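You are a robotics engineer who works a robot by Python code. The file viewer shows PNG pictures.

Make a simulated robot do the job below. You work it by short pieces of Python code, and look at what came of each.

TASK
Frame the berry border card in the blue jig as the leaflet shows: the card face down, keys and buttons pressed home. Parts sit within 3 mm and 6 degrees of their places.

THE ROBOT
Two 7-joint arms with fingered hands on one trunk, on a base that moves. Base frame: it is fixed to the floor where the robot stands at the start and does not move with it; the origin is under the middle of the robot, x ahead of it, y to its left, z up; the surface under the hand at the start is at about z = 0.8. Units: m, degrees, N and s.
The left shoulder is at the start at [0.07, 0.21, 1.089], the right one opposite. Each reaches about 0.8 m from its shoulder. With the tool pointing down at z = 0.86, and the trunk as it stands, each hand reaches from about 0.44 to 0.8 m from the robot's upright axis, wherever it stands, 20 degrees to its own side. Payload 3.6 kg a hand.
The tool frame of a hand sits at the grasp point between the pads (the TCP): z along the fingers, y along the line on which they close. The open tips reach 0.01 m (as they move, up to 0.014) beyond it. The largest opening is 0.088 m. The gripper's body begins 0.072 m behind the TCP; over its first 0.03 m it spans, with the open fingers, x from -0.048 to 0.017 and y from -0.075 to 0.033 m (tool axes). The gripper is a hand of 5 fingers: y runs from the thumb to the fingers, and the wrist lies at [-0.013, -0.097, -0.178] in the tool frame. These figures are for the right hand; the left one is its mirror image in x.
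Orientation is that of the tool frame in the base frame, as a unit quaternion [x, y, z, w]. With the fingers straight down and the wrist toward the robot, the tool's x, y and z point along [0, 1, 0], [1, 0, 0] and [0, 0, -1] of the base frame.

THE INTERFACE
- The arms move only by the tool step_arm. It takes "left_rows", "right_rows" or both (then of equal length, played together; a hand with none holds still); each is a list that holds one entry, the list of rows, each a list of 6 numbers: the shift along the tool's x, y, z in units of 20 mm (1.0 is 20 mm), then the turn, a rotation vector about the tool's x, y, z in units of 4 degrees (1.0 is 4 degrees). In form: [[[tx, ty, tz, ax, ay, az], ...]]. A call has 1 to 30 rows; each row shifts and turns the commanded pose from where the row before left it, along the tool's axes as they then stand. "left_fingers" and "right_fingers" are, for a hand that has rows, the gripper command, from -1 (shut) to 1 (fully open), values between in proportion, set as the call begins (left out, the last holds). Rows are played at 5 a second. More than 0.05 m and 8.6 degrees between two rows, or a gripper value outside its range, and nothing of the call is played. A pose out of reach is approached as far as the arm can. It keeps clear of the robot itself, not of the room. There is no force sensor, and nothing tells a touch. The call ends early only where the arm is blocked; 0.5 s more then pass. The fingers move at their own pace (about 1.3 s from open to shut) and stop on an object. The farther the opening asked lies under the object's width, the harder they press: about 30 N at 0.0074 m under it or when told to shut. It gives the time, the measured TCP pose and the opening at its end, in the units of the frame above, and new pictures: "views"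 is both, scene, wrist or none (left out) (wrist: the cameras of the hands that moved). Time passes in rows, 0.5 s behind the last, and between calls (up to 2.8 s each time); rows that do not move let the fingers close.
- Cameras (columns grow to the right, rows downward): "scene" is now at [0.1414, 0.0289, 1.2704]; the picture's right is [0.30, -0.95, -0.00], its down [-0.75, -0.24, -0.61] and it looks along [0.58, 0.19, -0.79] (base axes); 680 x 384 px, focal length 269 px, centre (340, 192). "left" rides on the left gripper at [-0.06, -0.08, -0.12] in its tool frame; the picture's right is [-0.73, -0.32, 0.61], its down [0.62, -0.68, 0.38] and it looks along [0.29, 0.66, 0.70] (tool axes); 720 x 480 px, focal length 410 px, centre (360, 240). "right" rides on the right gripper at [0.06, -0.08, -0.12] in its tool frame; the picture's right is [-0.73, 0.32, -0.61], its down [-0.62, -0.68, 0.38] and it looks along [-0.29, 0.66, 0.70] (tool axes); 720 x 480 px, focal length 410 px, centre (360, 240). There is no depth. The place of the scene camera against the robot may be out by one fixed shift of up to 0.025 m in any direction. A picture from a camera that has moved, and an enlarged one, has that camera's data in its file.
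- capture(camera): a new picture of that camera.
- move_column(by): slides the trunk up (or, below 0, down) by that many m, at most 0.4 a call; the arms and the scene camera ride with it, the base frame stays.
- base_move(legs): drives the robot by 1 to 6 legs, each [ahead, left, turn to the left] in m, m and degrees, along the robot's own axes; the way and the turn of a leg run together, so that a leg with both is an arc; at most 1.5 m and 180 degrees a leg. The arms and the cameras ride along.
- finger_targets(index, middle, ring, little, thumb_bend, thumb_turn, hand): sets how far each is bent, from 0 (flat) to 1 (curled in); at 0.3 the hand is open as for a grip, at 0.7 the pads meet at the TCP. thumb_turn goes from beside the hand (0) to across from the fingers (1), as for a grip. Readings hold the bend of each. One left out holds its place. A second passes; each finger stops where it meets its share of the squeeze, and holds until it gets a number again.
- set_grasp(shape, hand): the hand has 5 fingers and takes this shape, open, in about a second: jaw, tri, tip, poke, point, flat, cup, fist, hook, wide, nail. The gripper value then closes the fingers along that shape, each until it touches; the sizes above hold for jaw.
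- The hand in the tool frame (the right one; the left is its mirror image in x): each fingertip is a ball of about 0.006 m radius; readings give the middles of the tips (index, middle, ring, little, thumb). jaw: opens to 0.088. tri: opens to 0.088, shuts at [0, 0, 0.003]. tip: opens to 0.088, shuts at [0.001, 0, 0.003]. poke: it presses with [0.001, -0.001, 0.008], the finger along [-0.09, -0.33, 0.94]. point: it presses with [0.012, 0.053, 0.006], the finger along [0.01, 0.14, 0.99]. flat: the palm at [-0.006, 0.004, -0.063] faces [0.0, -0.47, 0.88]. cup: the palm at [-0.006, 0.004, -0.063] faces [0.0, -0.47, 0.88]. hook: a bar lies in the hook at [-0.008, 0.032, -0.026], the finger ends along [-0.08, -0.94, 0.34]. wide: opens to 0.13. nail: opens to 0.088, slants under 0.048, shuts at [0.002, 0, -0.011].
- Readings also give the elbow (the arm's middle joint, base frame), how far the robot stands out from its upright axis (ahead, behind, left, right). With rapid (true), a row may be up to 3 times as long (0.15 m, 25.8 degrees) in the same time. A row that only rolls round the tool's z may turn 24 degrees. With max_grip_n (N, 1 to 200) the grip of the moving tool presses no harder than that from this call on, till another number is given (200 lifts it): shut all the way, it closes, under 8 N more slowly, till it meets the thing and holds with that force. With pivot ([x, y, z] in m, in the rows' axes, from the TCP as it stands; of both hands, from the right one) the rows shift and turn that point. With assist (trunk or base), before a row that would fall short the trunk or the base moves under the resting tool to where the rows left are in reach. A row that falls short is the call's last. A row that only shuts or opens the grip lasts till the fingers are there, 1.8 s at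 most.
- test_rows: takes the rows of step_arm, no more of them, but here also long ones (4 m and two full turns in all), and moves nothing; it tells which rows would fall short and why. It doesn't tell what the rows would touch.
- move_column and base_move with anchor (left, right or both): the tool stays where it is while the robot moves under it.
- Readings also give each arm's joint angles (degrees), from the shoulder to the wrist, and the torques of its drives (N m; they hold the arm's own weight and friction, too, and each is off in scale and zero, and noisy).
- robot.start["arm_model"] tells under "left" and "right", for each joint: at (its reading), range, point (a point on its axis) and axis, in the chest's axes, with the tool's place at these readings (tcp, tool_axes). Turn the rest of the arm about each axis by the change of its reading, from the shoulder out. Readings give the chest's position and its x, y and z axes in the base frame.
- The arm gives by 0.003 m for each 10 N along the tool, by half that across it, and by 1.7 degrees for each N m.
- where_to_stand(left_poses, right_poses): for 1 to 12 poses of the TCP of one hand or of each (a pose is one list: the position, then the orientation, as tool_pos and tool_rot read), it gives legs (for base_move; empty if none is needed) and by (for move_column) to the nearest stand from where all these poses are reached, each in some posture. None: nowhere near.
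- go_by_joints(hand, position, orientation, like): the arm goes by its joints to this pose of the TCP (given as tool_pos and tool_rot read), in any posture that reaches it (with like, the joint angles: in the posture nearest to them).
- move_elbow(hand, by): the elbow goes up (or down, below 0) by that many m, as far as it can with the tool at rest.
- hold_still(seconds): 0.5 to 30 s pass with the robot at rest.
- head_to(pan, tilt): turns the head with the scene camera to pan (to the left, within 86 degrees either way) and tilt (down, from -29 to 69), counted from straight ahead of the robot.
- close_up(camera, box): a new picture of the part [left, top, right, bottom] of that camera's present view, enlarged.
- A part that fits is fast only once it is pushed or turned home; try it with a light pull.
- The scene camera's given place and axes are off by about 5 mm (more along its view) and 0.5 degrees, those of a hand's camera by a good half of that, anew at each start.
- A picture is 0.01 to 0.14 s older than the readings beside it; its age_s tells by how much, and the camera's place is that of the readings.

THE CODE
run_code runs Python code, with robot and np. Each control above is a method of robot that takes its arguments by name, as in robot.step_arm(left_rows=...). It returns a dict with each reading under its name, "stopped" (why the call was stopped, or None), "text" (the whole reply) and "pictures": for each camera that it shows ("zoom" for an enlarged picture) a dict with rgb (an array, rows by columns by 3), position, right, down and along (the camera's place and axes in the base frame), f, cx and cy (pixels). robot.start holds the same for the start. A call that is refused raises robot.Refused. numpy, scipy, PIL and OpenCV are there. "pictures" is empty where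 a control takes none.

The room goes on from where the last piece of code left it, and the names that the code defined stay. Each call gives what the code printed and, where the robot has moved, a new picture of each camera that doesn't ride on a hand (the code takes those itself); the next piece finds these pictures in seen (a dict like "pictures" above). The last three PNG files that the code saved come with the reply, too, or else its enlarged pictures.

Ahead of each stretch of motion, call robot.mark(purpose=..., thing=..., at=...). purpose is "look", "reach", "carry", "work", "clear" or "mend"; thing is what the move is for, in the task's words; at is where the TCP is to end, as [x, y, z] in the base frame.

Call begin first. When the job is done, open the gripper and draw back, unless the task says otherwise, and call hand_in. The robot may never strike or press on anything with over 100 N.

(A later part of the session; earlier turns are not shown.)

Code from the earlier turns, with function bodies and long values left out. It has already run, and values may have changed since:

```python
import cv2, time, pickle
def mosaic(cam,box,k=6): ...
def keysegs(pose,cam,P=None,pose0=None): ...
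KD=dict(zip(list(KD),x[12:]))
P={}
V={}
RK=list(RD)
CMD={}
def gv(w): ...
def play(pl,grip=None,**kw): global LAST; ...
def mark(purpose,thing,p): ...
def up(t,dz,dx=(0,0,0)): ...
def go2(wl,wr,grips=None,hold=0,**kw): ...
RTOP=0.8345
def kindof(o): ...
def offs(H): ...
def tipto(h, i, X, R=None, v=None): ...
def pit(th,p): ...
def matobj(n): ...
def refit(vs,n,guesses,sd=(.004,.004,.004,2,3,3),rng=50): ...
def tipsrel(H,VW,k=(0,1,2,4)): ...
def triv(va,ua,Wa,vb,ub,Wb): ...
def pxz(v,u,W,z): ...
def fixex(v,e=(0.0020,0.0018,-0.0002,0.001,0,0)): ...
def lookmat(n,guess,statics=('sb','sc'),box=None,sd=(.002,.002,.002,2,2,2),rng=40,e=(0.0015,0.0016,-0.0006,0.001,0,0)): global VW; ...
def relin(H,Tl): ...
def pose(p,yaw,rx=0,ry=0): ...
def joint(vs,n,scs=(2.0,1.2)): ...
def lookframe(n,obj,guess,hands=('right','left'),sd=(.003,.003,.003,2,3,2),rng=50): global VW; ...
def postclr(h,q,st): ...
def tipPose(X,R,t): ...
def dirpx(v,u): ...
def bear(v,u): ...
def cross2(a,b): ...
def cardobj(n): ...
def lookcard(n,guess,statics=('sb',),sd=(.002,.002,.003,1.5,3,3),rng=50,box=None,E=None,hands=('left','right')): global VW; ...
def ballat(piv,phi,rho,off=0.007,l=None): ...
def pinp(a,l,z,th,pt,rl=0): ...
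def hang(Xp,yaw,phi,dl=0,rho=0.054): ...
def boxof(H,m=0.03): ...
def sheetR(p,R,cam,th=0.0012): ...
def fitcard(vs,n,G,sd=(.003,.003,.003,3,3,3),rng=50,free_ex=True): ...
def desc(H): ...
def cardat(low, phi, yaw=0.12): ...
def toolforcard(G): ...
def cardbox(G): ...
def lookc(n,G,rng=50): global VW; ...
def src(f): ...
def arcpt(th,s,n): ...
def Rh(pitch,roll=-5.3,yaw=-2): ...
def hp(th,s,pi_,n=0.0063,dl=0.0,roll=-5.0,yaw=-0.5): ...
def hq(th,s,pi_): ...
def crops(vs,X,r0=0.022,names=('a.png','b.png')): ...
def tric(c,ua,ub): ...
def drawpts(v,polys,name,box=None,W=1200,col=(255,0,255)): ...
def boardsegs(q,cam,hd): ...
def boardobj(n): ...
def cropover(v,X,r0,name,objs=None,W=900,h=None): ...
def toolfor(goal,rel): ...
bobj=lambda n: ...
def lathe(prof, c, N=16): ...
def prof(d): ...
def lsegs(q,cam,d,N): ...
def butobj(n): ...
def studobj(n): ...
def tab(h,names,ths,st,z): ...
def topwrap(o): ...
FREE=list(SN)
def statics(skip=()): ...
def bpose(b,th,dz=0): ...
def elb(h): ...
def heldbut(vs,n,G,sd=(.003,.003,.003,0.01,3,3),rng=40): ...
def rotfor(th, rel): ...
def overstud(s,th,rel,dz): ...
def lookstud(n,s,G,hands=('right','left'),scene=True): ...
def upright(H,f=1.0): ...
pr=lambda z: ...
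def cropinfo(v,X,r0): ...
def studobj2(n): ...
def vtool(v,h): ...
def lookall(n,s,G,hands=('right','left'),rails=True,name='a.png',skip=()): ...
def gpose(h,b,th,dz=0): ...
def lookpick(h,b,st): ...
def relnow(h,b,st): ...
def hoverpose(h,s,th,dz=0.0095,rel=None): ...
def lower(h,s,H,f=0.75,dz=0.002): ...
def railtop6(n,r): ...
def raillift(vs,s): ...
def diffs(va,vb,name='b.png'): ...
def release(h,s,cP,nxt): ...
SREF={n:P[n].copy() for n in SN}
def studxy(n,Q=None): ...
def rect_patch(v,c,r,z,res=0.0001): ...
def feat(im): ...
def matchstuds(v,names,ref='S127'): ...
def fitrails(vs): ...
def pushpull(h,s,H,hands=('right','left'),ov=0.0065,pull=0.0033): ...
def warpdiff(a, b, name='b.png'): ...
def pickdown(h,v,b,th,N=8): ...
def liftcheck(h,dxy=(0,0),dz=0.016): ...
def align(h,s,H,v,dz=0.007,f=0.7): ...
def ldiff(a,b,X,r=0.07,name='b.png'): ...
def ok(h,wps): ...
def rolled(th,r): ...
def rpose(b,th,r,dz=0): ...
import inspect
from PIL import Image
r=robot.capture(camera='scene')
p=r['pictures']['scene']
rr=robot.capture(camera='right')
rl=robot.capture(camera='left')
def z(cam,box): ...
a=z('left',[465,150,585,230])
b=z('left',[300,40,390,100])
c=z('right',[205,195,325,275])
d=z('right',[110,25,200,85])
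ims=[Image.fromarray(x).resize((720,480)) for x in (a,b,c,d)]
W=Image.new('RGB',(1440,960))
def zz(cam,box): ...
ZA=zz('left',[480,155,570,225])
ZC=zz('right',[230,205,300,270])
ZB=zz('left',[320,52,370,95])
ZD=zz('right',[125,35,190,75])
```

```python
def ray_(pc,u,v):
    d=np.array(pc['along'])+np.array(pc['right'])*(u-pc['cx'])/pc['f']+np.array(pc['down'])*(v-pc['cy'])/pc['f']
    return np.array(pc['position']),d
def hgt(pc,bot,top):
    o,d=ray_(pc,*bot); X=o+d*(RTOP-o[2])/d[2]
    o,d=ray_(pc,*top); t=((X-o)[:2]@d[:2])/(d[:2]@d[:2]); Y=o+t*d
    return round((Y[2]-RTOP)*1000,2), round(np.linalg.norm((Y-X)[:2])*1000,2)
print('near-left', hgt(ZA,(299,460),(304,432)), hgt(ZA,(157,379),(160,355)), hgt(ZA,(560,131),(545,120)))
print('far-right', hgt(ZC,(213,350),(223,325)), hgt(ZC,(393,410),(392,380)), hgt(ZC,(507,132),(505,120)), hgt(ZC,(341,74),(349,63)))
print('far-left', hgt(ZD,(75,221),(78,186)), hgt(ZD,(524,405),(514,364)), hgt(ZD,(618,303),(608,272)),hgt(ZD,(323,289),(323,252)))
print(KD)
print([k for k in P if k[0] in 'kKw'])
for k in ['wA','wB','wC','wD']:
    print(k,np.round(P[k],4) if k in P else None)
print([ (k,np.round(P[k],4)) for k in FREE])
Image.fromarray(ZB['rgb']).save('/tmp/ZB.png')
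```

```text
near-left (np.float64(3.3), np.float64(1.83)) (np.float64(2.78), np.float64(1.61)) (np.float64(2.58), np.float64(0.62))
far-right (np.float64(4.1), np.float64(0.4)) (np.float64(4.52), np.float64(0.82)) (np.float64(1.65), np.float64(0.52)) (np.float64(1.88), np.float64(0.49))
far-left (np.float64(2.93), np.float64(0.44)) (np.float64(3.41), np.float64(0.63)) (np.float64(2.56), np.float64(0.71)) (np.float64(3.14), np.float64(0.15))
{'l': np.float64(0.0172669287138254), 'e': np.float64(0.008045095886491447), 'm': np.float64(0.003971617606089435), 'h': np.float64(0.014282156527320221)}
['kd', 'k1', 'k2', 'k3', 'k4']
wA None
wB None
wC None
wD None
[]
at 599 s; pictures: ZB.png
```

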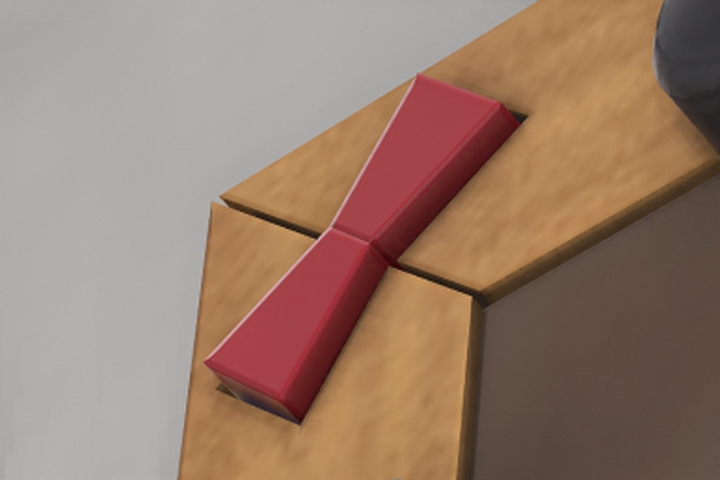

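```python
import linecache, re
fn=keysegs.__code__.co_filename; print(fn, gv.__code__.co_filename, fitrails.__code__.co_filename)
pat=re.sub(r'\d+',r'\\d+',re.escape(fn))
mine=[k for k in linecache.cache if re.fullmatch(pat,k)]
print(len(mine))
def num(k): return int(re.findall(r'\d+',k)[-1])
for k in sorted(mine,key=num):
    s=''.join(linecache.cache[k][2])
    m=re.findall(r"mark\(([^\n]{0,60})",s)
    if m: print(num(k),[x[:45] for x in m])
```

```text
code13 code20 code243
288
16 ["purpose='look',thing='floor to the left, befo"]
17 ["purpose='reach',thing='frame rails: stand squ"]
20 ['purpose,thing,p): robot.mark(purpose=purpose,']
21 ["'reach','left short rail',gA+[0,0,0.818])"]
26 ["'reach','left short rail',gA+[0,0,0.825])"]
28 ["'carry','left short rail',tg[0])"]
36 ["'work','left short rail',c0[0]+[0,0.0055,0])", "'clear','left short rail',c0[0]+[0,0.0055,0.0", "'reach','right short rail',gB+[0,0,Z0+0.017])"]
37 ["'carry','right short rail',tg[0])"]
39 ["'work','right short rail',c0[0]+[0,-0.006,0])", "'clear','right short rail',[0.47,0.42,0.93])"]
40 ["'reach','far long rail',gD+[0,0,Z0+0.017])"]
42 ["'carry','far long rail',tg[0])"]
45 ["'clear','far long rail',CMD['right'][0]+[0,0,", "'reach','near long rail',gC+[0,0,Z0+0.017])"]
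46 ["'carry','near long rail',tg[0])"]
48 ["'mend','near long rail',c0[0])"]
49 ["'work','near long rail',c0[0]+[0,0,-0.002])", "'clear','near long rail',c0[0]+[0,0,0.04])"]
50 ["'reach','near right key',k4+[0,0,0.014])"]
51 ["'reach','near right key',k4+[0,0,0.0145])"]
52 ["'carry','near right key',tg[0]+[0,0,-0.003])"]
54 ["'work','near right key',CMD['right'][0]+[0,0,"]
56 ["'work','near right key',ct+[0,0,-0.002])"]
58 ["'reach','far long rail, to line up its pocket"]
61 ["'work','far long rail, to line up its pockets"]
63 ["'work','near long rail, to line up its left p"]
66 ["'reach','far middle key',k2+[0,0,0.014])"]
67 ["'carry','far left key',tg[0]+[0,0,-0.003])"]
69 ["'work','far left key',CMD['right'][0]+[0,0,-0"]
71 ["'work',KEYNAME,ct)"]
72 ["'work','far left key, light pull',kc)"]
76 ["'mend','far left key',CMD['right'][0]+[0,0,0."]
81 ["'work','far left key',c0[0])"]
86 ["'mend','far left key',CMD['right'][0])"]
90 ["'work','far left key',top_[0])"]
91 ["'clear','far left key',[0.56,0.02,0.93])"]
94 ["'reach',KEYNAME,k3+[0,0,0.014])"]
95 ["'carry',KEYNAME,tg[0]+[0,0,-0.003])"]
97 ["'work',KEYNAME,CMD['left'][0]+[0,0,-0.005]); "]
99 ["'clear',KEYNAME,[0.56,0.37,0.90])", "'reach','glass pane: open the hand wide',CMD["]
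101 ["'reach',KEYNAME,k1+[0,0,0.014])"]
104 ["'carry',KEYNAME,tg[0]+[0,0,-0.003])"]
106 ["'work',KEYNAME,CMD['left'][0]+[0,0,-0.005]); "]
107 ["'clear',KEYNAME,[0.58,0.2,0.92])"]
111 ["'look','shelf beside the card',meas('right')["]
113 ["'reach','clear pane',[0.603,-0.059,0.87])"]
115 ["'reach','clear pane',(G['left'][0]+G['right']"]
123 ["'carry','clear pane',[0.5075,0.2367,0.845])"]
127 ["'carry','clear pane',goal[0])"]
133 ["'work','clear pane',tipto('left',4,X)[0])"]
136 ["'clear','clear pane',PK[0])", "'reach','cream mat',[0.7403,-0.279,0.819])"]
140 ["'carry','cream mat',[0.45,0.237,0.846])"]
142 ["'mend','cream mat',up(CMD['right'],-0.014)[0]", "'reach','cream mat',up(GW,-0.02)[0])"]
148 ["'reach','cream mat',GF[0])"]
160 ["'carry','cream mat',wps[-1][0])"]
163 ["'clear','cream mat',up(CMD['right'],0.05)[0])"]
166 ["'reach','berry card',[0.68,-0.279,0.81])"]
169 ["'work','berry card',[0.66,-0.279,0.815])"]
174 ["'carry','berry card',[0.585,-0.27,0.975])"]
176 ["'carry','berry card',[0.567,0.237,0.955])"]
186 ["'carry','berry border card',hp(15,0.135,10)[0"]
196 ["'reach','backboard',[0.7834,-0.0581,Z0+0.025]"]
200 ["'carry','backboard',np.r_[RC,RTOP-0.007+0.017"]
213 ["'clear','backboard',CMD[h][0]+[0,0,0.025])", "'reach','button',bpose('b3',20)[0])"]
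216 ["'carry','button',tg[0]-[0,0,0.010])"]
219 ["'work','button',np.r_[P[s],RTOP+0.02])"]
225 ["'clear','button',pr(0.035)[0])"]
232 ["'reach','button',gpose(h,b,th)[0])"]
234 ["'carry','button',tg[0]-[0,0,0.0095])"]
237 ["'work','button',c0[0]-[0,0,d0])"]
240 ["'clear','button',cP[0]+[0,0,0.03])", "'reach','button',gpose(h,b,th)[0])"]
241 ["'carry','button',tg[0]-[0,0,0.0095])"]
246 ["'work','button',c0[0]-[0,0,d0])"]
248 ["'reach','button',gpose(h,b,th)[0])"]
249 ["'carry','button',tg[0]-[0,0,0.0095])"]
251 ["'mend','button',[0.525,-0.27,RTOP+0.03])"]
253 ["'carry','button',tg[0]-[0,0,0.0095])"]
257 ["'reach','button',gpose(h,b,th)[0])"]
259 ["'carry','button',tg[0]-[0,0,0.0095])"]
264 ["'reach','button',gpose(h,b,th)[0])"]
266 ["'carry','button',tg[0]-[0,0,0.0095])"]
269 ["'reach','button',gpose(h,b,th)[0])"]
270 ["'carry','button',tg[0]-[0,0,0.0095])"]
273 ["'clear','button',wps[-1][0])"]
274 ["'reach','button',rpose(b,0,-30)[0])"]
278 ["'carry','button',np.r_[studxy('sRF'),RTOP+0.0"]
282 ["'clear','button',wps[-1][0])"]
at 599 s; pictures: none, as the robot has not moved
```

```python
a=z('left',[0,90,120,195]); b=z('right',[410,25,575,145]); c=z('left',[35,20,145,115]); d=z('right',[305,60,425,190])
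W=Image.new('RGB',(1440,960))
for i,im in enumerate((a,b,c,d)): W.paste(Image.fromarray(im),((i%2)*720,(i//2)*480))
W.save('/tmp/leaf1.png')
a=z('scene',[255,65,312,112]); b=z('scene',[305,110,362,157]); c=z('scene',[205,65,262,112]); d=z('scene',[190,152,255,195])
W=Image.new('RGB',(1360,768))
for i,im in enumerate((a,b,c,d)): W.paste(Image.fromarray(im),((i%2)*680,(i//2)*384))
W.save('/tmp/leaf2.png')
print(dict(zip(RK,np.round(P['rd']*1000,2))), P['jd'], P['rl'])
print({k:np.round(P[k],4) for k in P if k.startswith('hk')})
```

```text
{'w': np.float64(36.12), 'w2': np.float64(42.2), 'h': np.float64(17.73), 'h2': np.float64(5.91), 's': np.float64(31.2), 'm': np.float64(4.39), 'e': np.float64(8.49), 'd': np.float64(17.44)} [0.1035 0.1257 0.0081 0.0155 0.0105 0.0505 0.0007] [0.2061 0.2504]
{'hk4': array([  0.4276,   0.1329,   0.8427, 134.8389,   1.5551,  -1.0568]), 'hk4b': array([  0.4277,   0.1331,   0.8353, 135.0326,   0.2105,  -0.267 ]), 'hk4c': array([  0.4283,   0.1336,   0.832 , 133.9124,  -1.6387,   0.6414]), 'hk4d': array([  0.4275,   0.1334,   0.8233, 135.3524,  -1.4186,  -0.5157]), 'hk4e': array([  0.4272,   0.1334,   0.823 , 135.4393,  -0.9521,  -0.7121]), 'hk41': array([  0.5905,   0.339 ,   0.8424, 134.5107,   0.0407,  -0.8716]), 'hk42': array([  0.5877,   0.3406,   0.8356, 135.3887,   0.139 ,   0.3517]), 'hk43': array([  0.5892,   0.3403,   0.8331, 134.4036,  -1.1519,   0.3073]), 'hk44': array([  0.5894,   0.341 ,   0.8229, 135.3533,  -0.5304,  -0.6535]), 'hk47': array([  0.5882,   0.3415,   0.837 , 134.7284,   1.7296,  -3.2163]), 'hk48': array([  0.5873,   0.341 ,   0.8371, 134.9203,   1.8733,  -3.5578]), 'hk49': array([  0.5868,   0.3404,   0.8357, 135.3508,   0.1639,  -1.8812]), 'hk50': array([  0.5877,   0.3404,   0.8286, 135.9773,  -4.1124,  -1.0772]),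 'hk51': array([  0.5882,   0.3404,   0.8244, 135.6377,  -4.0054,  -1.0621]), 'hk52': array([  0.5879,   0.34  ,   0.8229, 135.1555,  -0.5164,   0.8305]), 'hk53': array([  0.5873,   0.3402,   0.8258, 135.4513,  -1.0353,   0.8788]), 'hk54': array([  0.5886,   0.3405,   0.8367, 136.9904,  -0.6533,   1.71  ]), 'hk55': array([  0.591 ,   0.3398,   0.8288, 135.5597,  -0.1561,   1.5387]), 'hk56': array([  0.588 ,   0.34  ,   0.8313, 135.5199,  -0.368 ,   0.8321]), 'hk57': array([  0.5877,   0.3399,   0.8284, 135.0743,  -0.5808,   1.2848]), 'hk58': array([  0.5876,   0.34  ,   0.8256, 134.9974,  -0.1484,   1.3164]), 'hk59': array([  0.5875,   0.34  ,   0.8237, 135.1524,  -1.5034,  -0.3266]), 'hk60': array([  0.5876,   0.34  ,   0.8234, 135.1241,  -0.7905,  -0.5381]), 'hk63': array([ 0.4281,  0.3421,  0.8392, 46.2802, -0.9762, -2.1422]), 'hk64': array([ 0.4255,  0.3403,  0.8358, 45.2888, -0.038 ,  0.2313]), 'hk65': array([ 0.4265,  0.3396,  0.8312, 45.0778,  0.9457,  0.4327]), 'hk66': array([ 0.4264,  0.3392,  0.8232, 45.6334, -2.5193, -0.1492]), 'hk69': array([ 0.5879,  0.1316,  0.8416, 47.1692,  1.1752, -0.5347]), 'hk70': array([ 0.5895,  0.1335,  0.8356, 45.2098,  0.2315,  0.1649]), 'hk71': array([ 0.5893,  0.1332,  0.832 , 45.1822, -0.1965,  0.199 ]), 'hk72': array([ 0.5892,  0.1335,  0.8233, 43.6927, -0.5011,  0.4464])}
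at 599 s; pictures: leaf1.png, leaf2.png
```

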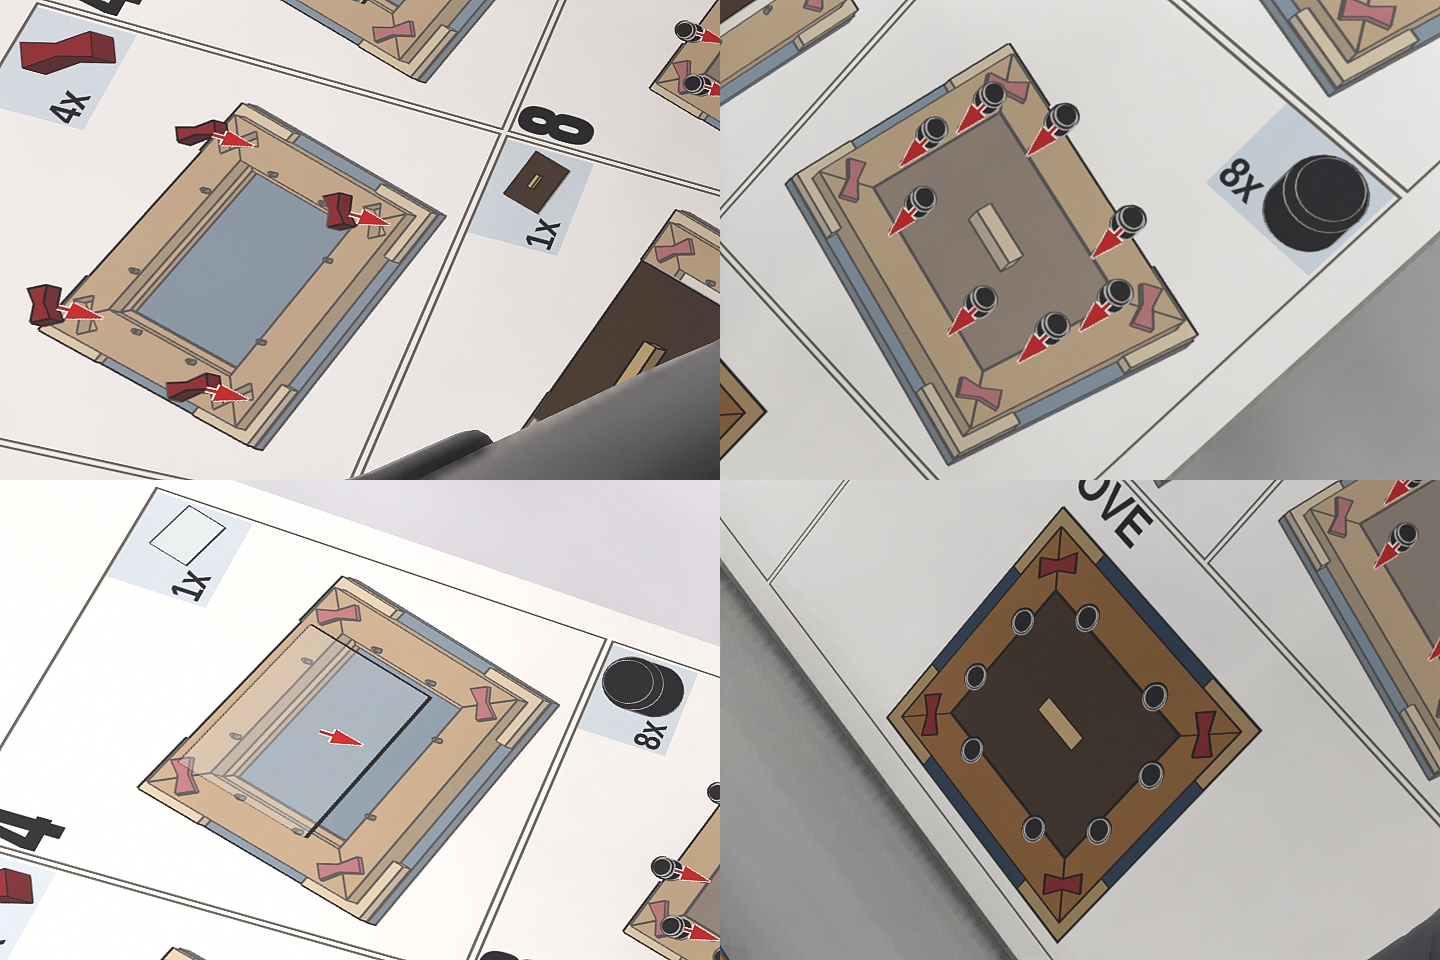

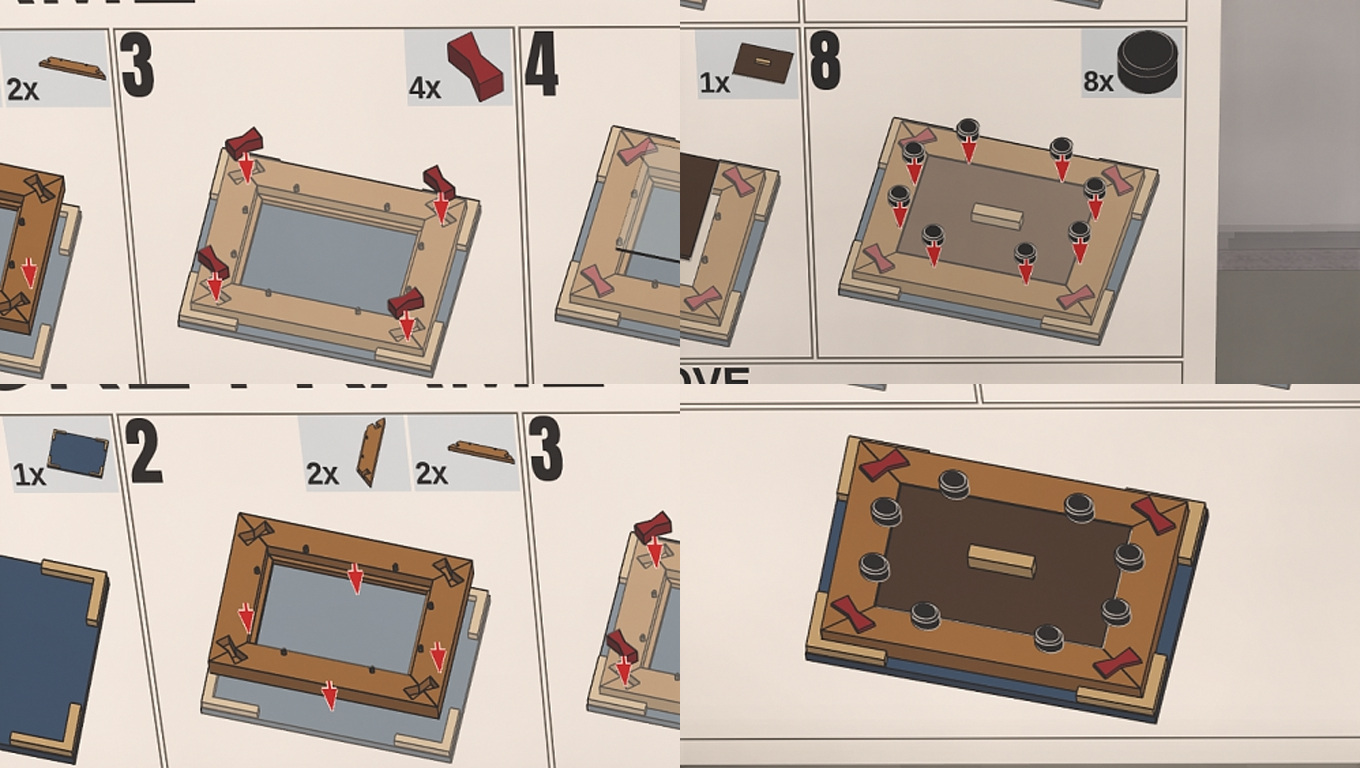

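```python
print([k for k in V if k[1:].isdigit() and 136<=int(k[1:])<=146])
X=np.r_[SREF['sRN'],RTOP+0.006]
rows=[]
for c in 'LS':
    row=[]
    for n in (138,139,140,141,142):
        v='%s%d'%(c,n)
        if v in V: 
            im=cropover(v,X,0.022,None,objs=[],W=300).copy(); cv2.putText(im,v,(5,20),0,0.7,(255,255,255),2); row.append(im)
        else: row.append(np.zeros((300,300,3),np.uint8))
    rows.append(np.concatenate(row,1))
Image.fromarray(np.concatenate(rows,0).astype(np.uint8)).save('/tmp/btn_hist.png')
```

```text
['R136', 'R137', 'L137', 'S137', 'R138', 'L138', 'S138', 'R139', 'L139', 'S139', 'R140', 'L140', 'S140', 'R141', 'L141', 'S141', 'R142', 'L142', 'S142', 'R143', 'L143', 'S143', 'R144', 'L144', 'S144', 'R145', 'L145', 'S145', 'R146', 'L146', 'S146']
at 599 s; pictures: btn_hist.png
```

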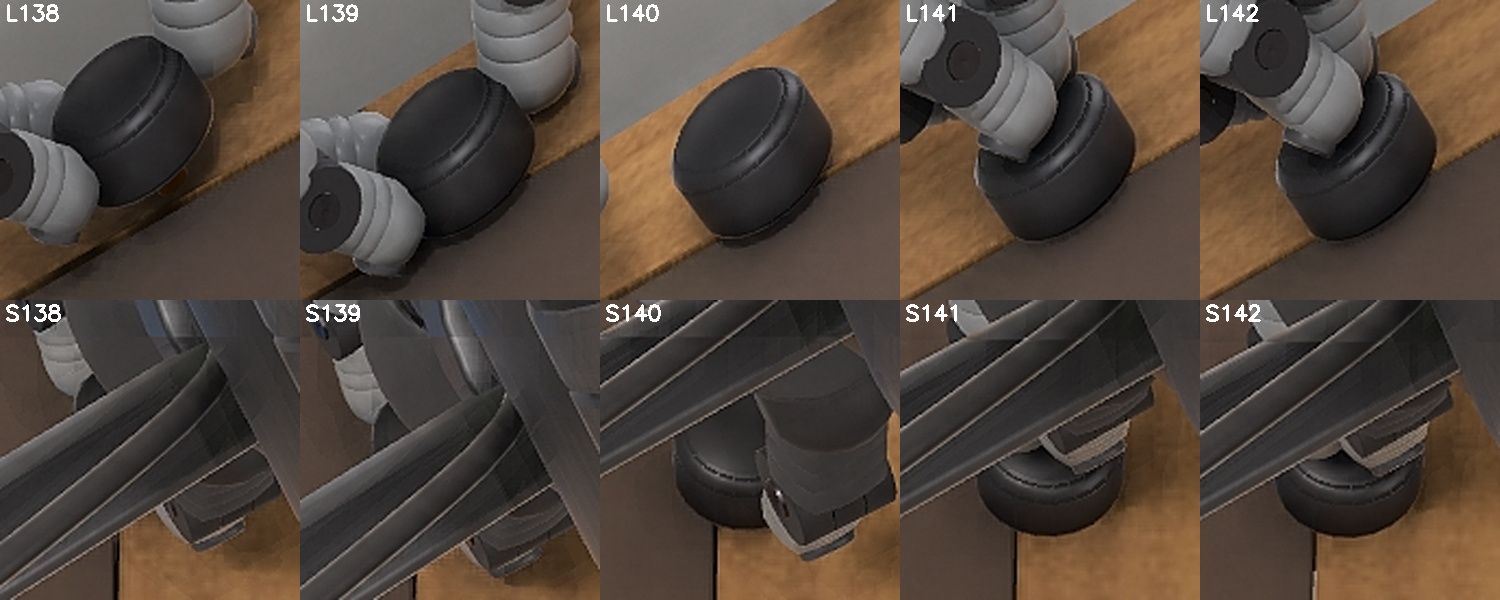

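```python
lf=lambda l,s: np.array([0.6913+s*0.652,l,0.8135+s*0.758])
def hi(cam,box):
    return robot.close_up(camera=cam,box=box)['pictures']['zoom']
Z8=hi('right',[415,45,535,125+0]); Z8b=hi('right',[415,65,535,145]); Z4=hi('left',[40,35,130,110])
Image.fromarray(Z8b['rgb']).resize((1440,960),Image.BICUBIC).save('/tmp/z8.png')
Image.fromarray(Z4['rgb']).resize((1440,960),Image.BICUBIC).save('/tmp/z4.png')
ZF=hi('scene',[195,155,249,190]); Image.fromarray(ZF['rgb']).resize((1360,768),Image.BICUBIC).save('/tmp/zf.png')
```

```text
at 599 s; pictures: z8.png, z4.png, zf.png
```

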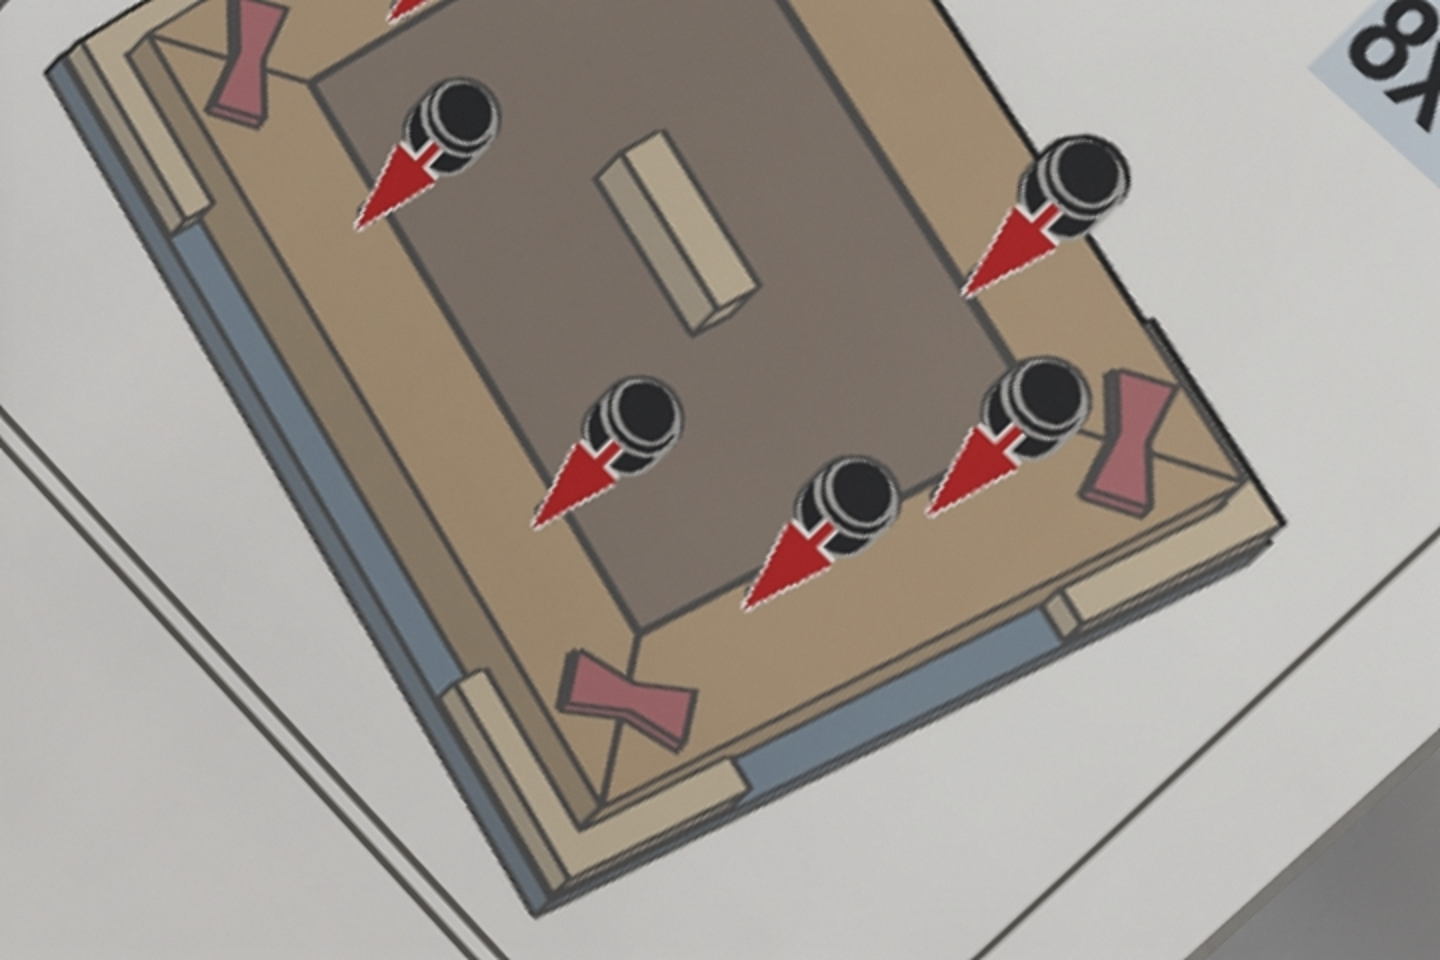

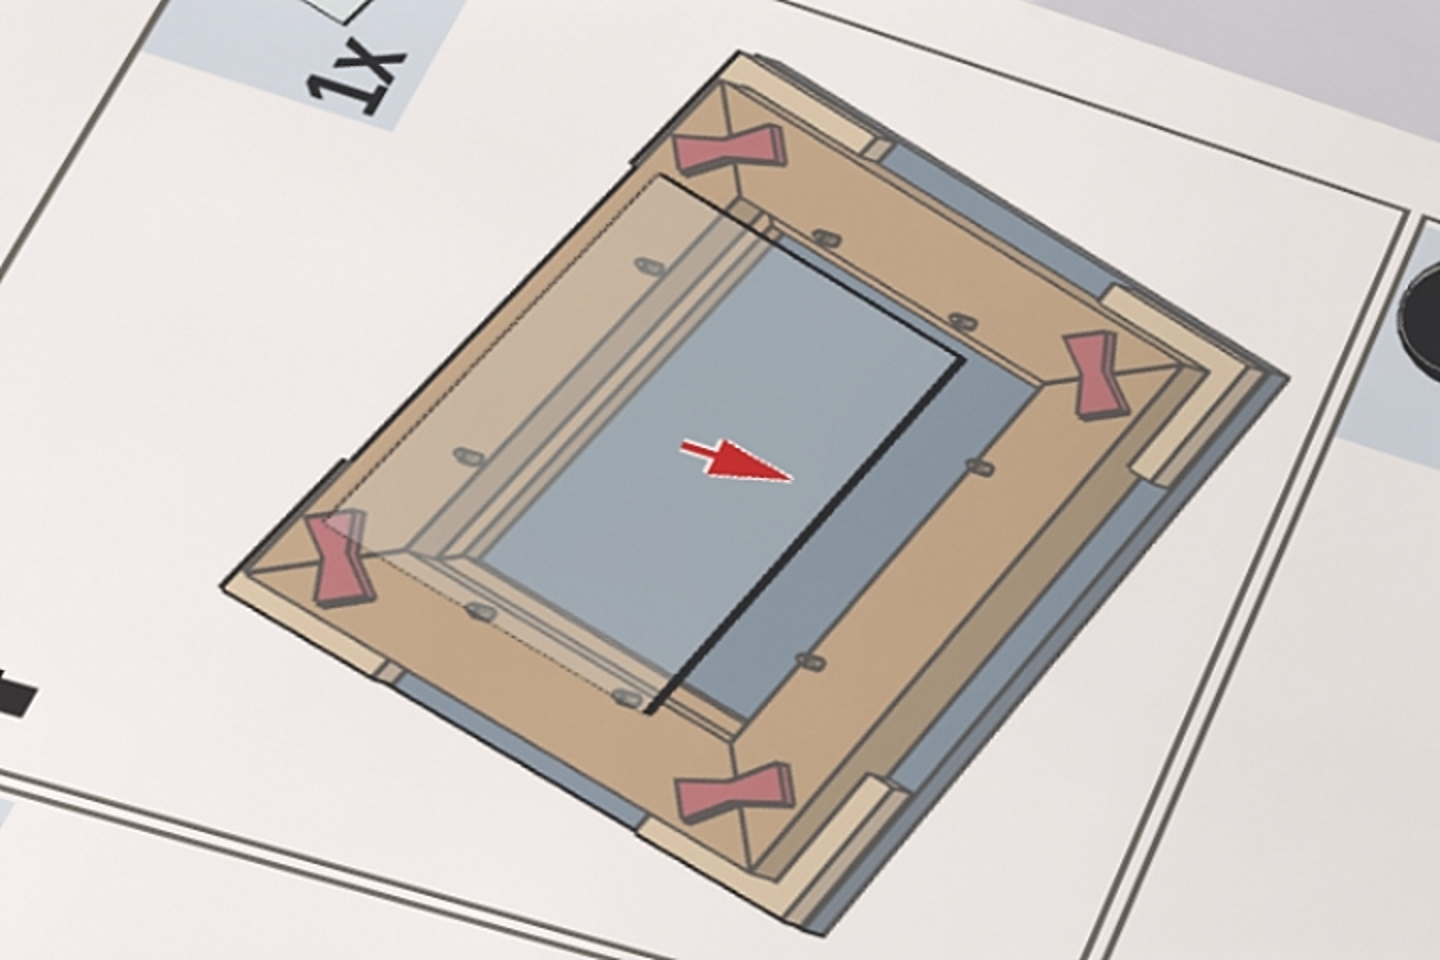

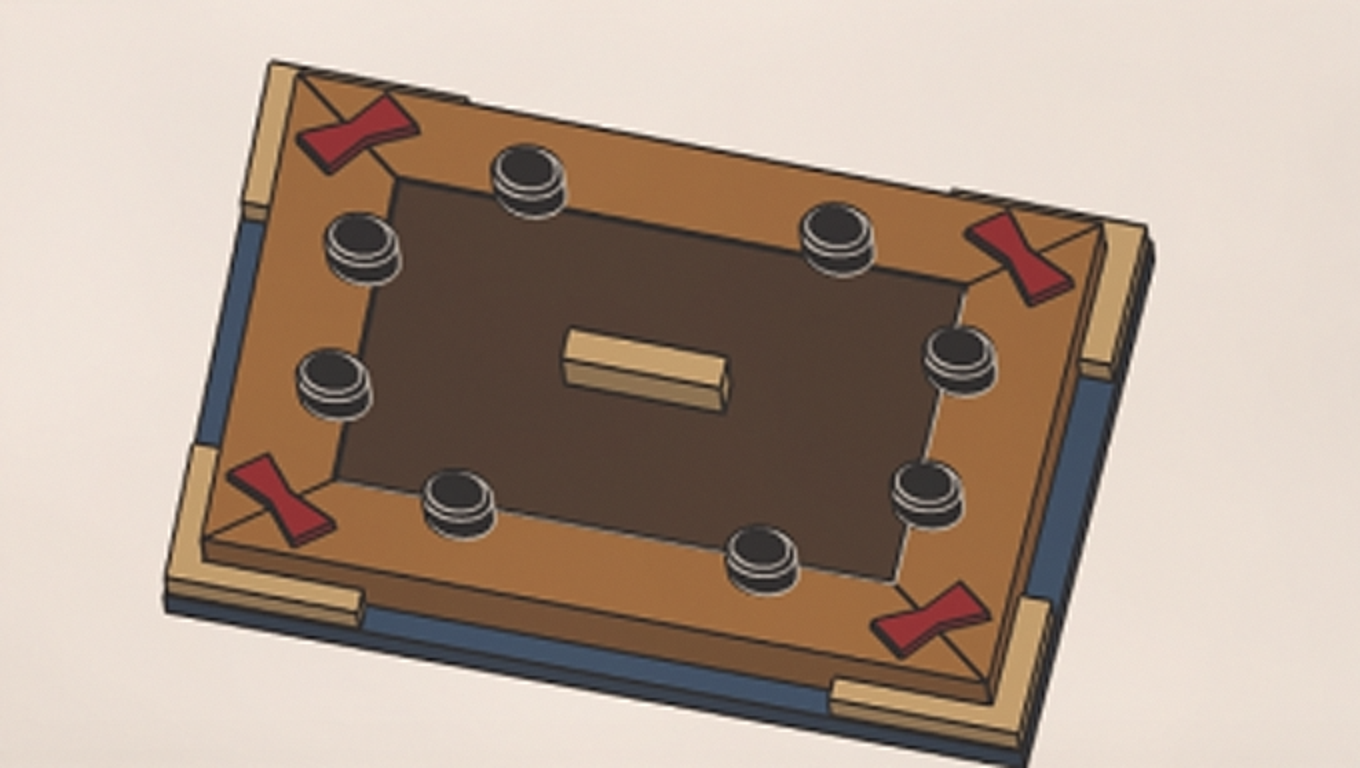

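```python
from scipy.optimize import least_squares
from scipy.ndimage import map_coordinates, gaussian_filter
A_,B_,Wr,Hr=125.2,103.05,36.12,17.73
def leaf_fit(rgb,corners,vdown,name,skipkeys=(),R0=5):
    # corners: near-left, near-right, far-right, far-left of the rails' top (x right, y far)
    g=gaussian_filter(rgb.astype(float)[...,0],0.7)
    S=np.array([[-A_,-B_],[A_,-B_],[A_,B_],[-A_,B_]],np.float32)
    Hm=cv2.getPerspectiveTransform(S,np.array(corners,np.float32))
    x0=np.r_[Hm.ravel()[:8],-np.array(vdown)/Hr, 3,3,3,3, 22.2,17.27,8.05,3.97,Wr]
    sc=np.r_[[1e-2,1e-2,1]*2,1e-5,1e-5,0.05,0.05,[1]*9]
    def pr(x,X):
        Hm=np.r_[x[:8],1].reshape(3,3); h=np.c_[X[:,:2],np.ones(len(X))]@Hm.T
        return (h[:,:2]+X[:,2:3]*x[8:10])/h[:,2:3]
    def segs(x):
        p=x[10:14]; ins,l,e,m,w=x[14:19]; out=[]
        O=np.c_[S,np.zeros(4)]; I=np.c_[S-np.sign(S)*w,np.zeros(4)]
        out+=[('o',O[0],O[1],.05,.95),('o',O[1],O[2],.05,.9),('o',O[2],O[3],.25,.75),('o',O[3],O[0],.25,.95)]
        out+=[('b',O[0]-[0,0,Hr],O[1]-[0,0,Hr],.25,.75),('b',O[1]-[0,0,Hr],O[2]-[0,0,Hr],.3,.7)]
        for i in range(4):
            out+=[('m',O[i],I[i],.1,.36),('m',O[i],I[i],.84,.96)]
            if i in skipkeys: continue
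            sg=np.sign(S[i]); c=np.r_[S[i]-sg*ins,p[i]]; u=np.r_[sg[0],-sg[1],0]/2**.5; v=np.r_[sg,0]/2**.5
            poly=[c+a*u+b*v for a,b in [(l,e),(0,m),(-l,e),(-l,-e),(0,-m),(l,-e)]]
            out+=[('k',poly[j],poly[(j+1)%6],.15,.85) for j in range(6)]
        return out
    x=x0.copy()
    for it,R in enumerate([R0,3,2.2,2,2]):
        obs=[]
        for k,(t,a,b,t0,t1) in enumerate(segs(x)):
            ua,ub=pr(x,np.array([a,b])); L=np.linalg.norm(ub-ua); n=np.array([-(ub-ua)[1],(ub-ua)[0]])/L
            if t=='k' and it==0: continue
            for s in np.linspace(t0,t1,max(3,int(L*(t1-t0)/3))):
                q=pr(x,(a+(b-a)*s)[None])[0]; d=np.arange(-R-1,R+1.01,0.1); pts=q+d[:,None]*n
                pf=map_coordinates(g,[pts[:,1]-.5,pts[:,0]-.5],order=3,mode='nearest',prefilter=False)
                if t=='k':
                    # first dark ridge met from the key's top face
                    pass
                j=np.argmin(pf[10:-10])+10
                if j in(10,len(pf)-11): continue
                obs.append((k,s,q+d[j]*n,n))
        def res(x):
            sg=segs(x); X=np.array([sg[k][1]+(sg[k][2]-sg[k][1])*s for k,s,_,_ in obs]); u=pr(x,X)
            r=((u-np.array([o[2] for o in obs]))*np.array([o[3] for o in obs])).sum(1)
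            return np.r_[r,(x[10:14]-x[10:14].mean())/0.02,(x[10:11]-3)/20,(x[14:19]-x0[14:19])/[.3,.3,.3,.3,.1]]
        f=least_squares(res,x,x_scale=sc,loss='soft_l1',f_scale=0.4); x=f.x
    im=cv2.resize(rgb.astype(np.uint8),None,fx=2,fy=2,interpolation=cv2.INTER_CUBIC)
    for t,a,b,t0,t1 in segs(x):
        q=pr(x,np.array([a+(b-a)*t0,a+(b-a)*t1]))*2-.5
        cv2.line(im,tuple((q[0]*16).astype(int).tolist()),tuple((q[1]*16).astype(int).tolist()),(0,255,255),1,cv2.LINE_AA,4)
    if name: Image.fromarray(im).save(name)
    print('proud',x[10:14].round(2),'shape',x[14:19].round(2),'v',x[8:10].round(3),'rms',np.sqrt(np.mean(f.fun**2)).round(2),len(obs)); return x
x4=leaf_fit(Z4['rgb'],np.array([[752,868],[1178,366],[722,82],[248,571]])/2,np.array([50,15])/2,'/tmp/f4.png')
xf=leaf_fit(ZF['rgb'],np.array([[205,538],[988,680],[1100,226],[298,73]])/2,np.array([4,36])/2,'/tmp/ff.png')
Image.fromarray(Z8['rgb']).resize((1440,960),Image.BICUBIC).save('/tmp/z8.png')
```

```text
proud [2.6 2.6 2.6 2.6] shape [22.07 17.23  8.16  4.32 36.12] v [-1.234 -0.382] rms 0.27 543
proud [2.11 2.11 2.11 2.11] shape [22.19 17.42  8.49  4.65 36.12] v [-0.159 -1.067] rms 0.39 569
at 599 s; pictures: f4.png, ff.png, z8.png
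```

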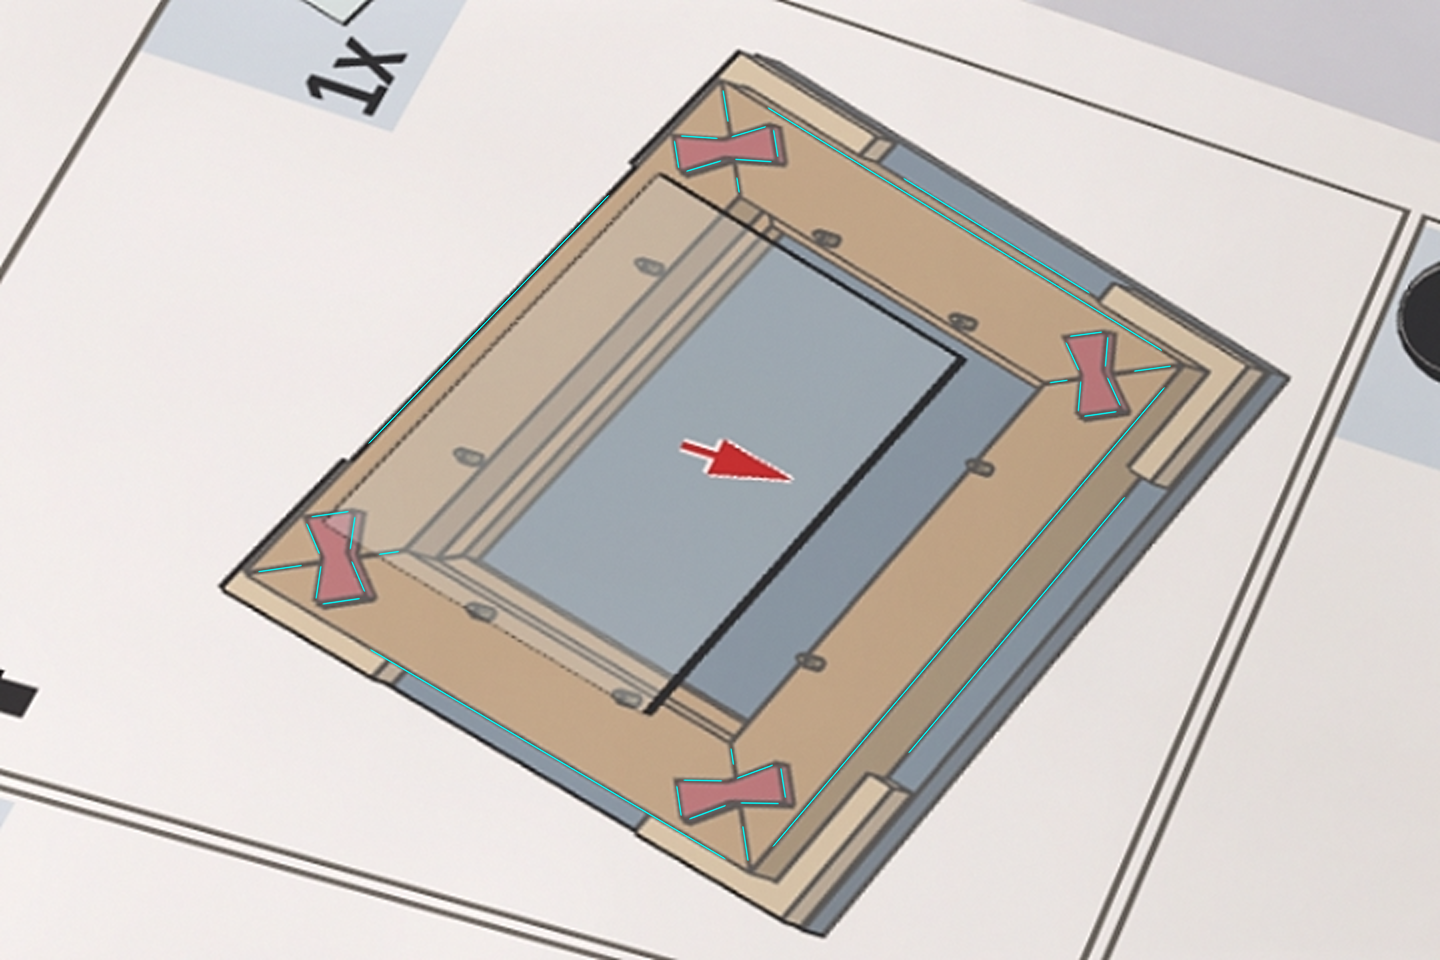

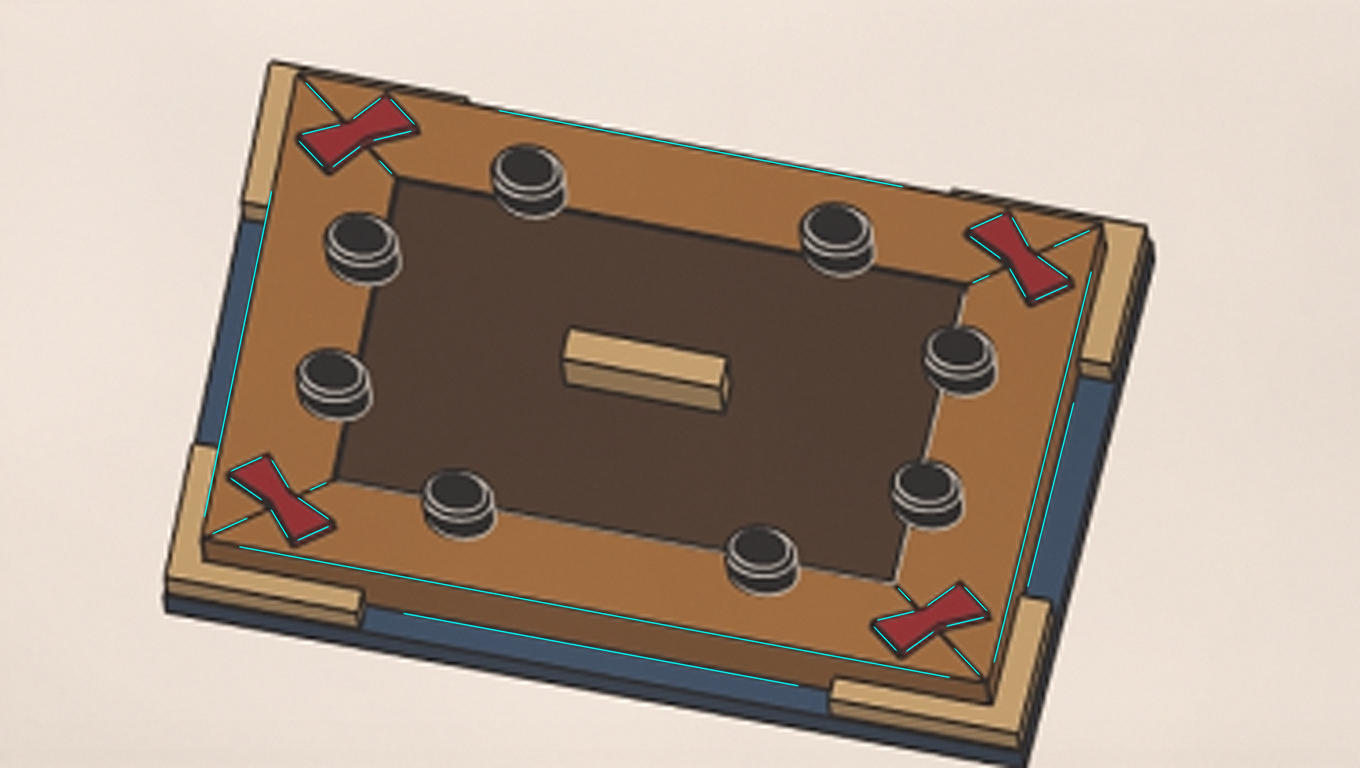

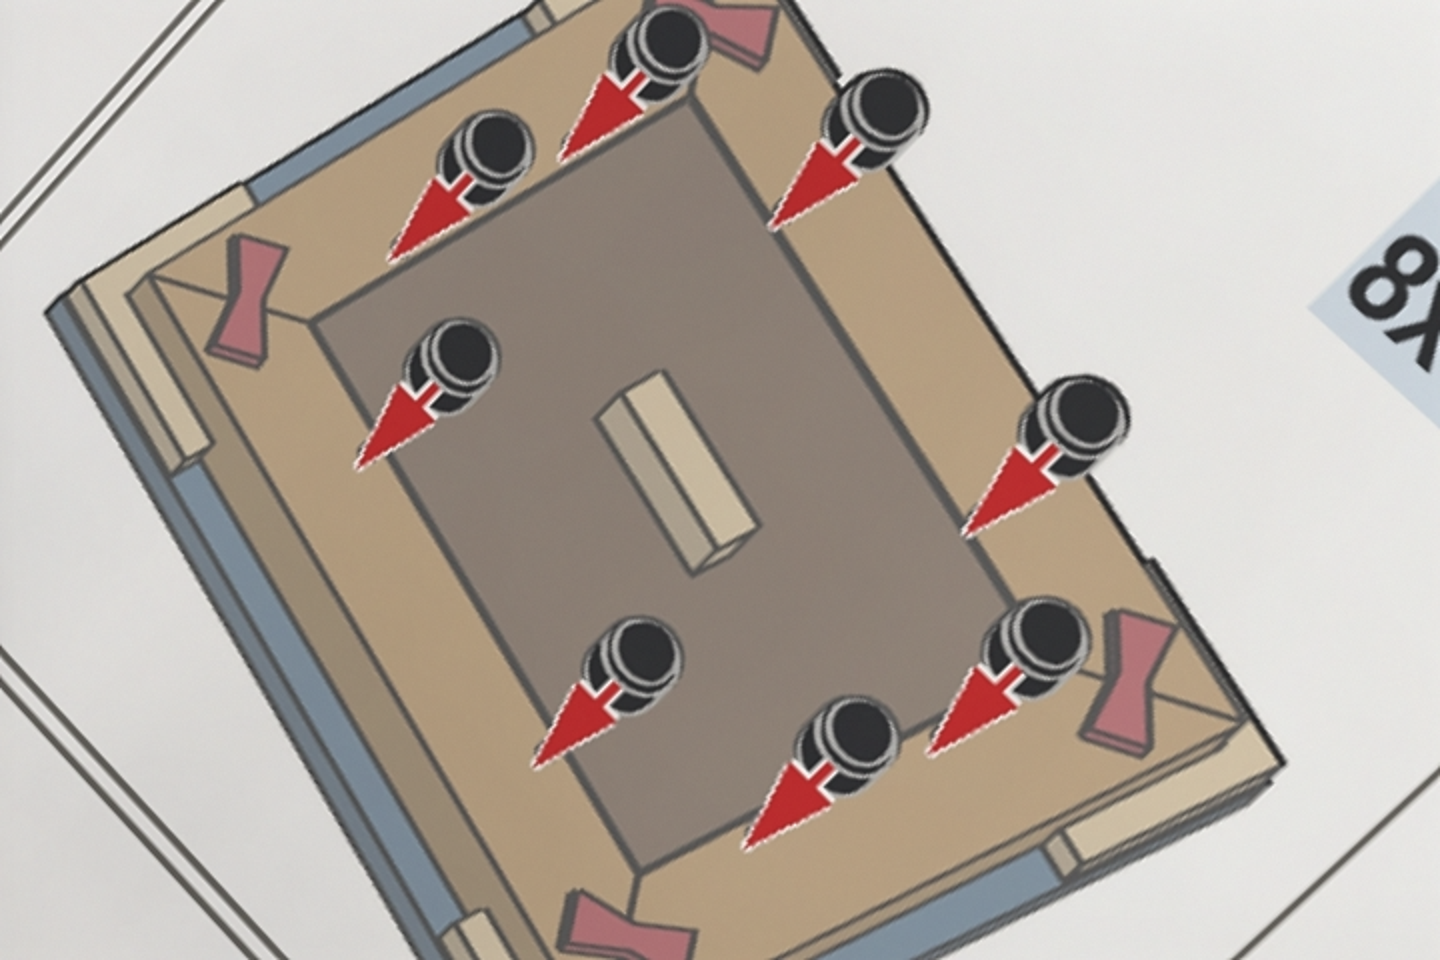

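```python
s_=inspect.getsource(leaf_fit)
s_=s_.replace("def leaf_fit(","def leaf_fit2(")
s_=s_.replace("""                j=np.argmin(pf[10:-10])+10
""","""                j=np.argmin(pf[10:-10])+10
                if t=='k':
                    i_=[0,1,2,3][int(np.argmin([np.linalg.norm(a[:2]-S[z_]) for z_ in range(4)]))]
                    cc=pr(x,np.r_[S[i_]-np.sign(S[i_])*x[14],x[10+i_]][None])[0]
                    u3=(b-a)/np.linalg.norm(b-a); n3=np.array([-u3[1],u3[0],0]); mid=a+(b-a)*s
                    if n3[:2]@(mid[:2]-(S[i_]-np.sign(S[i_])*x[14]))<0: n3=-n3
                    so=np.sign((pr(x,(mid+n3)[None])[0]-q)@n); nn=n*so
                    d=np.arange(-4.5,2.01,0.1); pts=q+d[:,None]*nn
                    pf=map_coordinates(g,[pts[:,1]-.5,pts[:,0]-.5],order=3,mode='nearest',prefilter=False)
                    lev=pf[:8].mean(); lo=pf.min()
                    if lev-lo<25: continue
                    jj=np.argmax(pf<lev-0.4*(lev-lo))
                    if jj<3: continue
                    obs.append((k,s,q+(d[jj]+HW)*nn,nn)); continue
""")
exec(s_)
from PIL import Image
ZZ=mosaic('right',[410,30,535,150],k=6) if 'mosaic' in globals() else None
print(type(ZZ), ZZ['rgb'].shape, ZZ['f'], ZZ['cx'], ZZ['cy'], Z8['f'],Z8['cx'],Z8['cy'])
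def conv(uv,a,b): 
    uv=np.array(uv,float); return (uv-[a['cx'],a['cy']])/a['f']*b['f']+[b['cx'],b['cy']]
c8=np.array([conv(np.array([152,276])/2,Z8,ZZ),conv(np.array([602,806])/2,Z8b,ZZ),conv(np.array([1242,720])/2,Z8,ZZ),conv(np.array([742,-58])/2,Z8,ZZ)])
for HW in (0.8,1.2):
    x8=leaf_fit2(ZZ['rgb'],c8,np.array([-42,48])/2*ZZ['f']/Z8['f'],'/tmp/f8.png',skipkeys=(3,),R0=7)
    x4=leaf_fit2(Z4['rgb'],np.array([[752,868],[1178,366],[722,82],[248,571]])/2,np.array([50,15])/2,'/tmp/f4.png')
    xf=leaf_fit2(ZF['rgb'],np.array([[205,538],[988,680],[1100,226],[298,73]])/2,np.array([4,36])/2,None)
```

```text
<class 'dict'> (720, 750, 3) 2460.48 -300.0 1260.0 2460.5 -330.0 1170.0
proud [2.95 2.95 2.95 2.95] shape [22.03 16.36  7.13  3.27 36.12] v [ 1.066 -1.055] rms 0.32 656
proud [2.85 2.85 2.85 2.85] shape [22.09 16.37  7.24  3.31 36.12] v [-1.232 -0.387] rms 0.26 537
proud [3. 3. 3. 3.] shape [22.14 16.33  7.17  3.25 36.12] v [-0.16  -1.067] rms 0.36 547
proud [2.94 2.94 2.94 2.94] shape [22.03 16.58  7.43  3.51 36.12] v [ 1.066 -1.055] rms 0.29 658
proud [2.85 2.85 2.85 2.85] shape [22.08 16.68  7.63  3.61 36.12] v [-1.232 -0.386] rms 0.2 542
proud [3. 3. 3. 3.] shape [22.14 16.59  7.54  3.56 36.12] v [-0.16  -1.067] rms 0.31 554
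at 599 s; pictures: f8.png, f4.png
```

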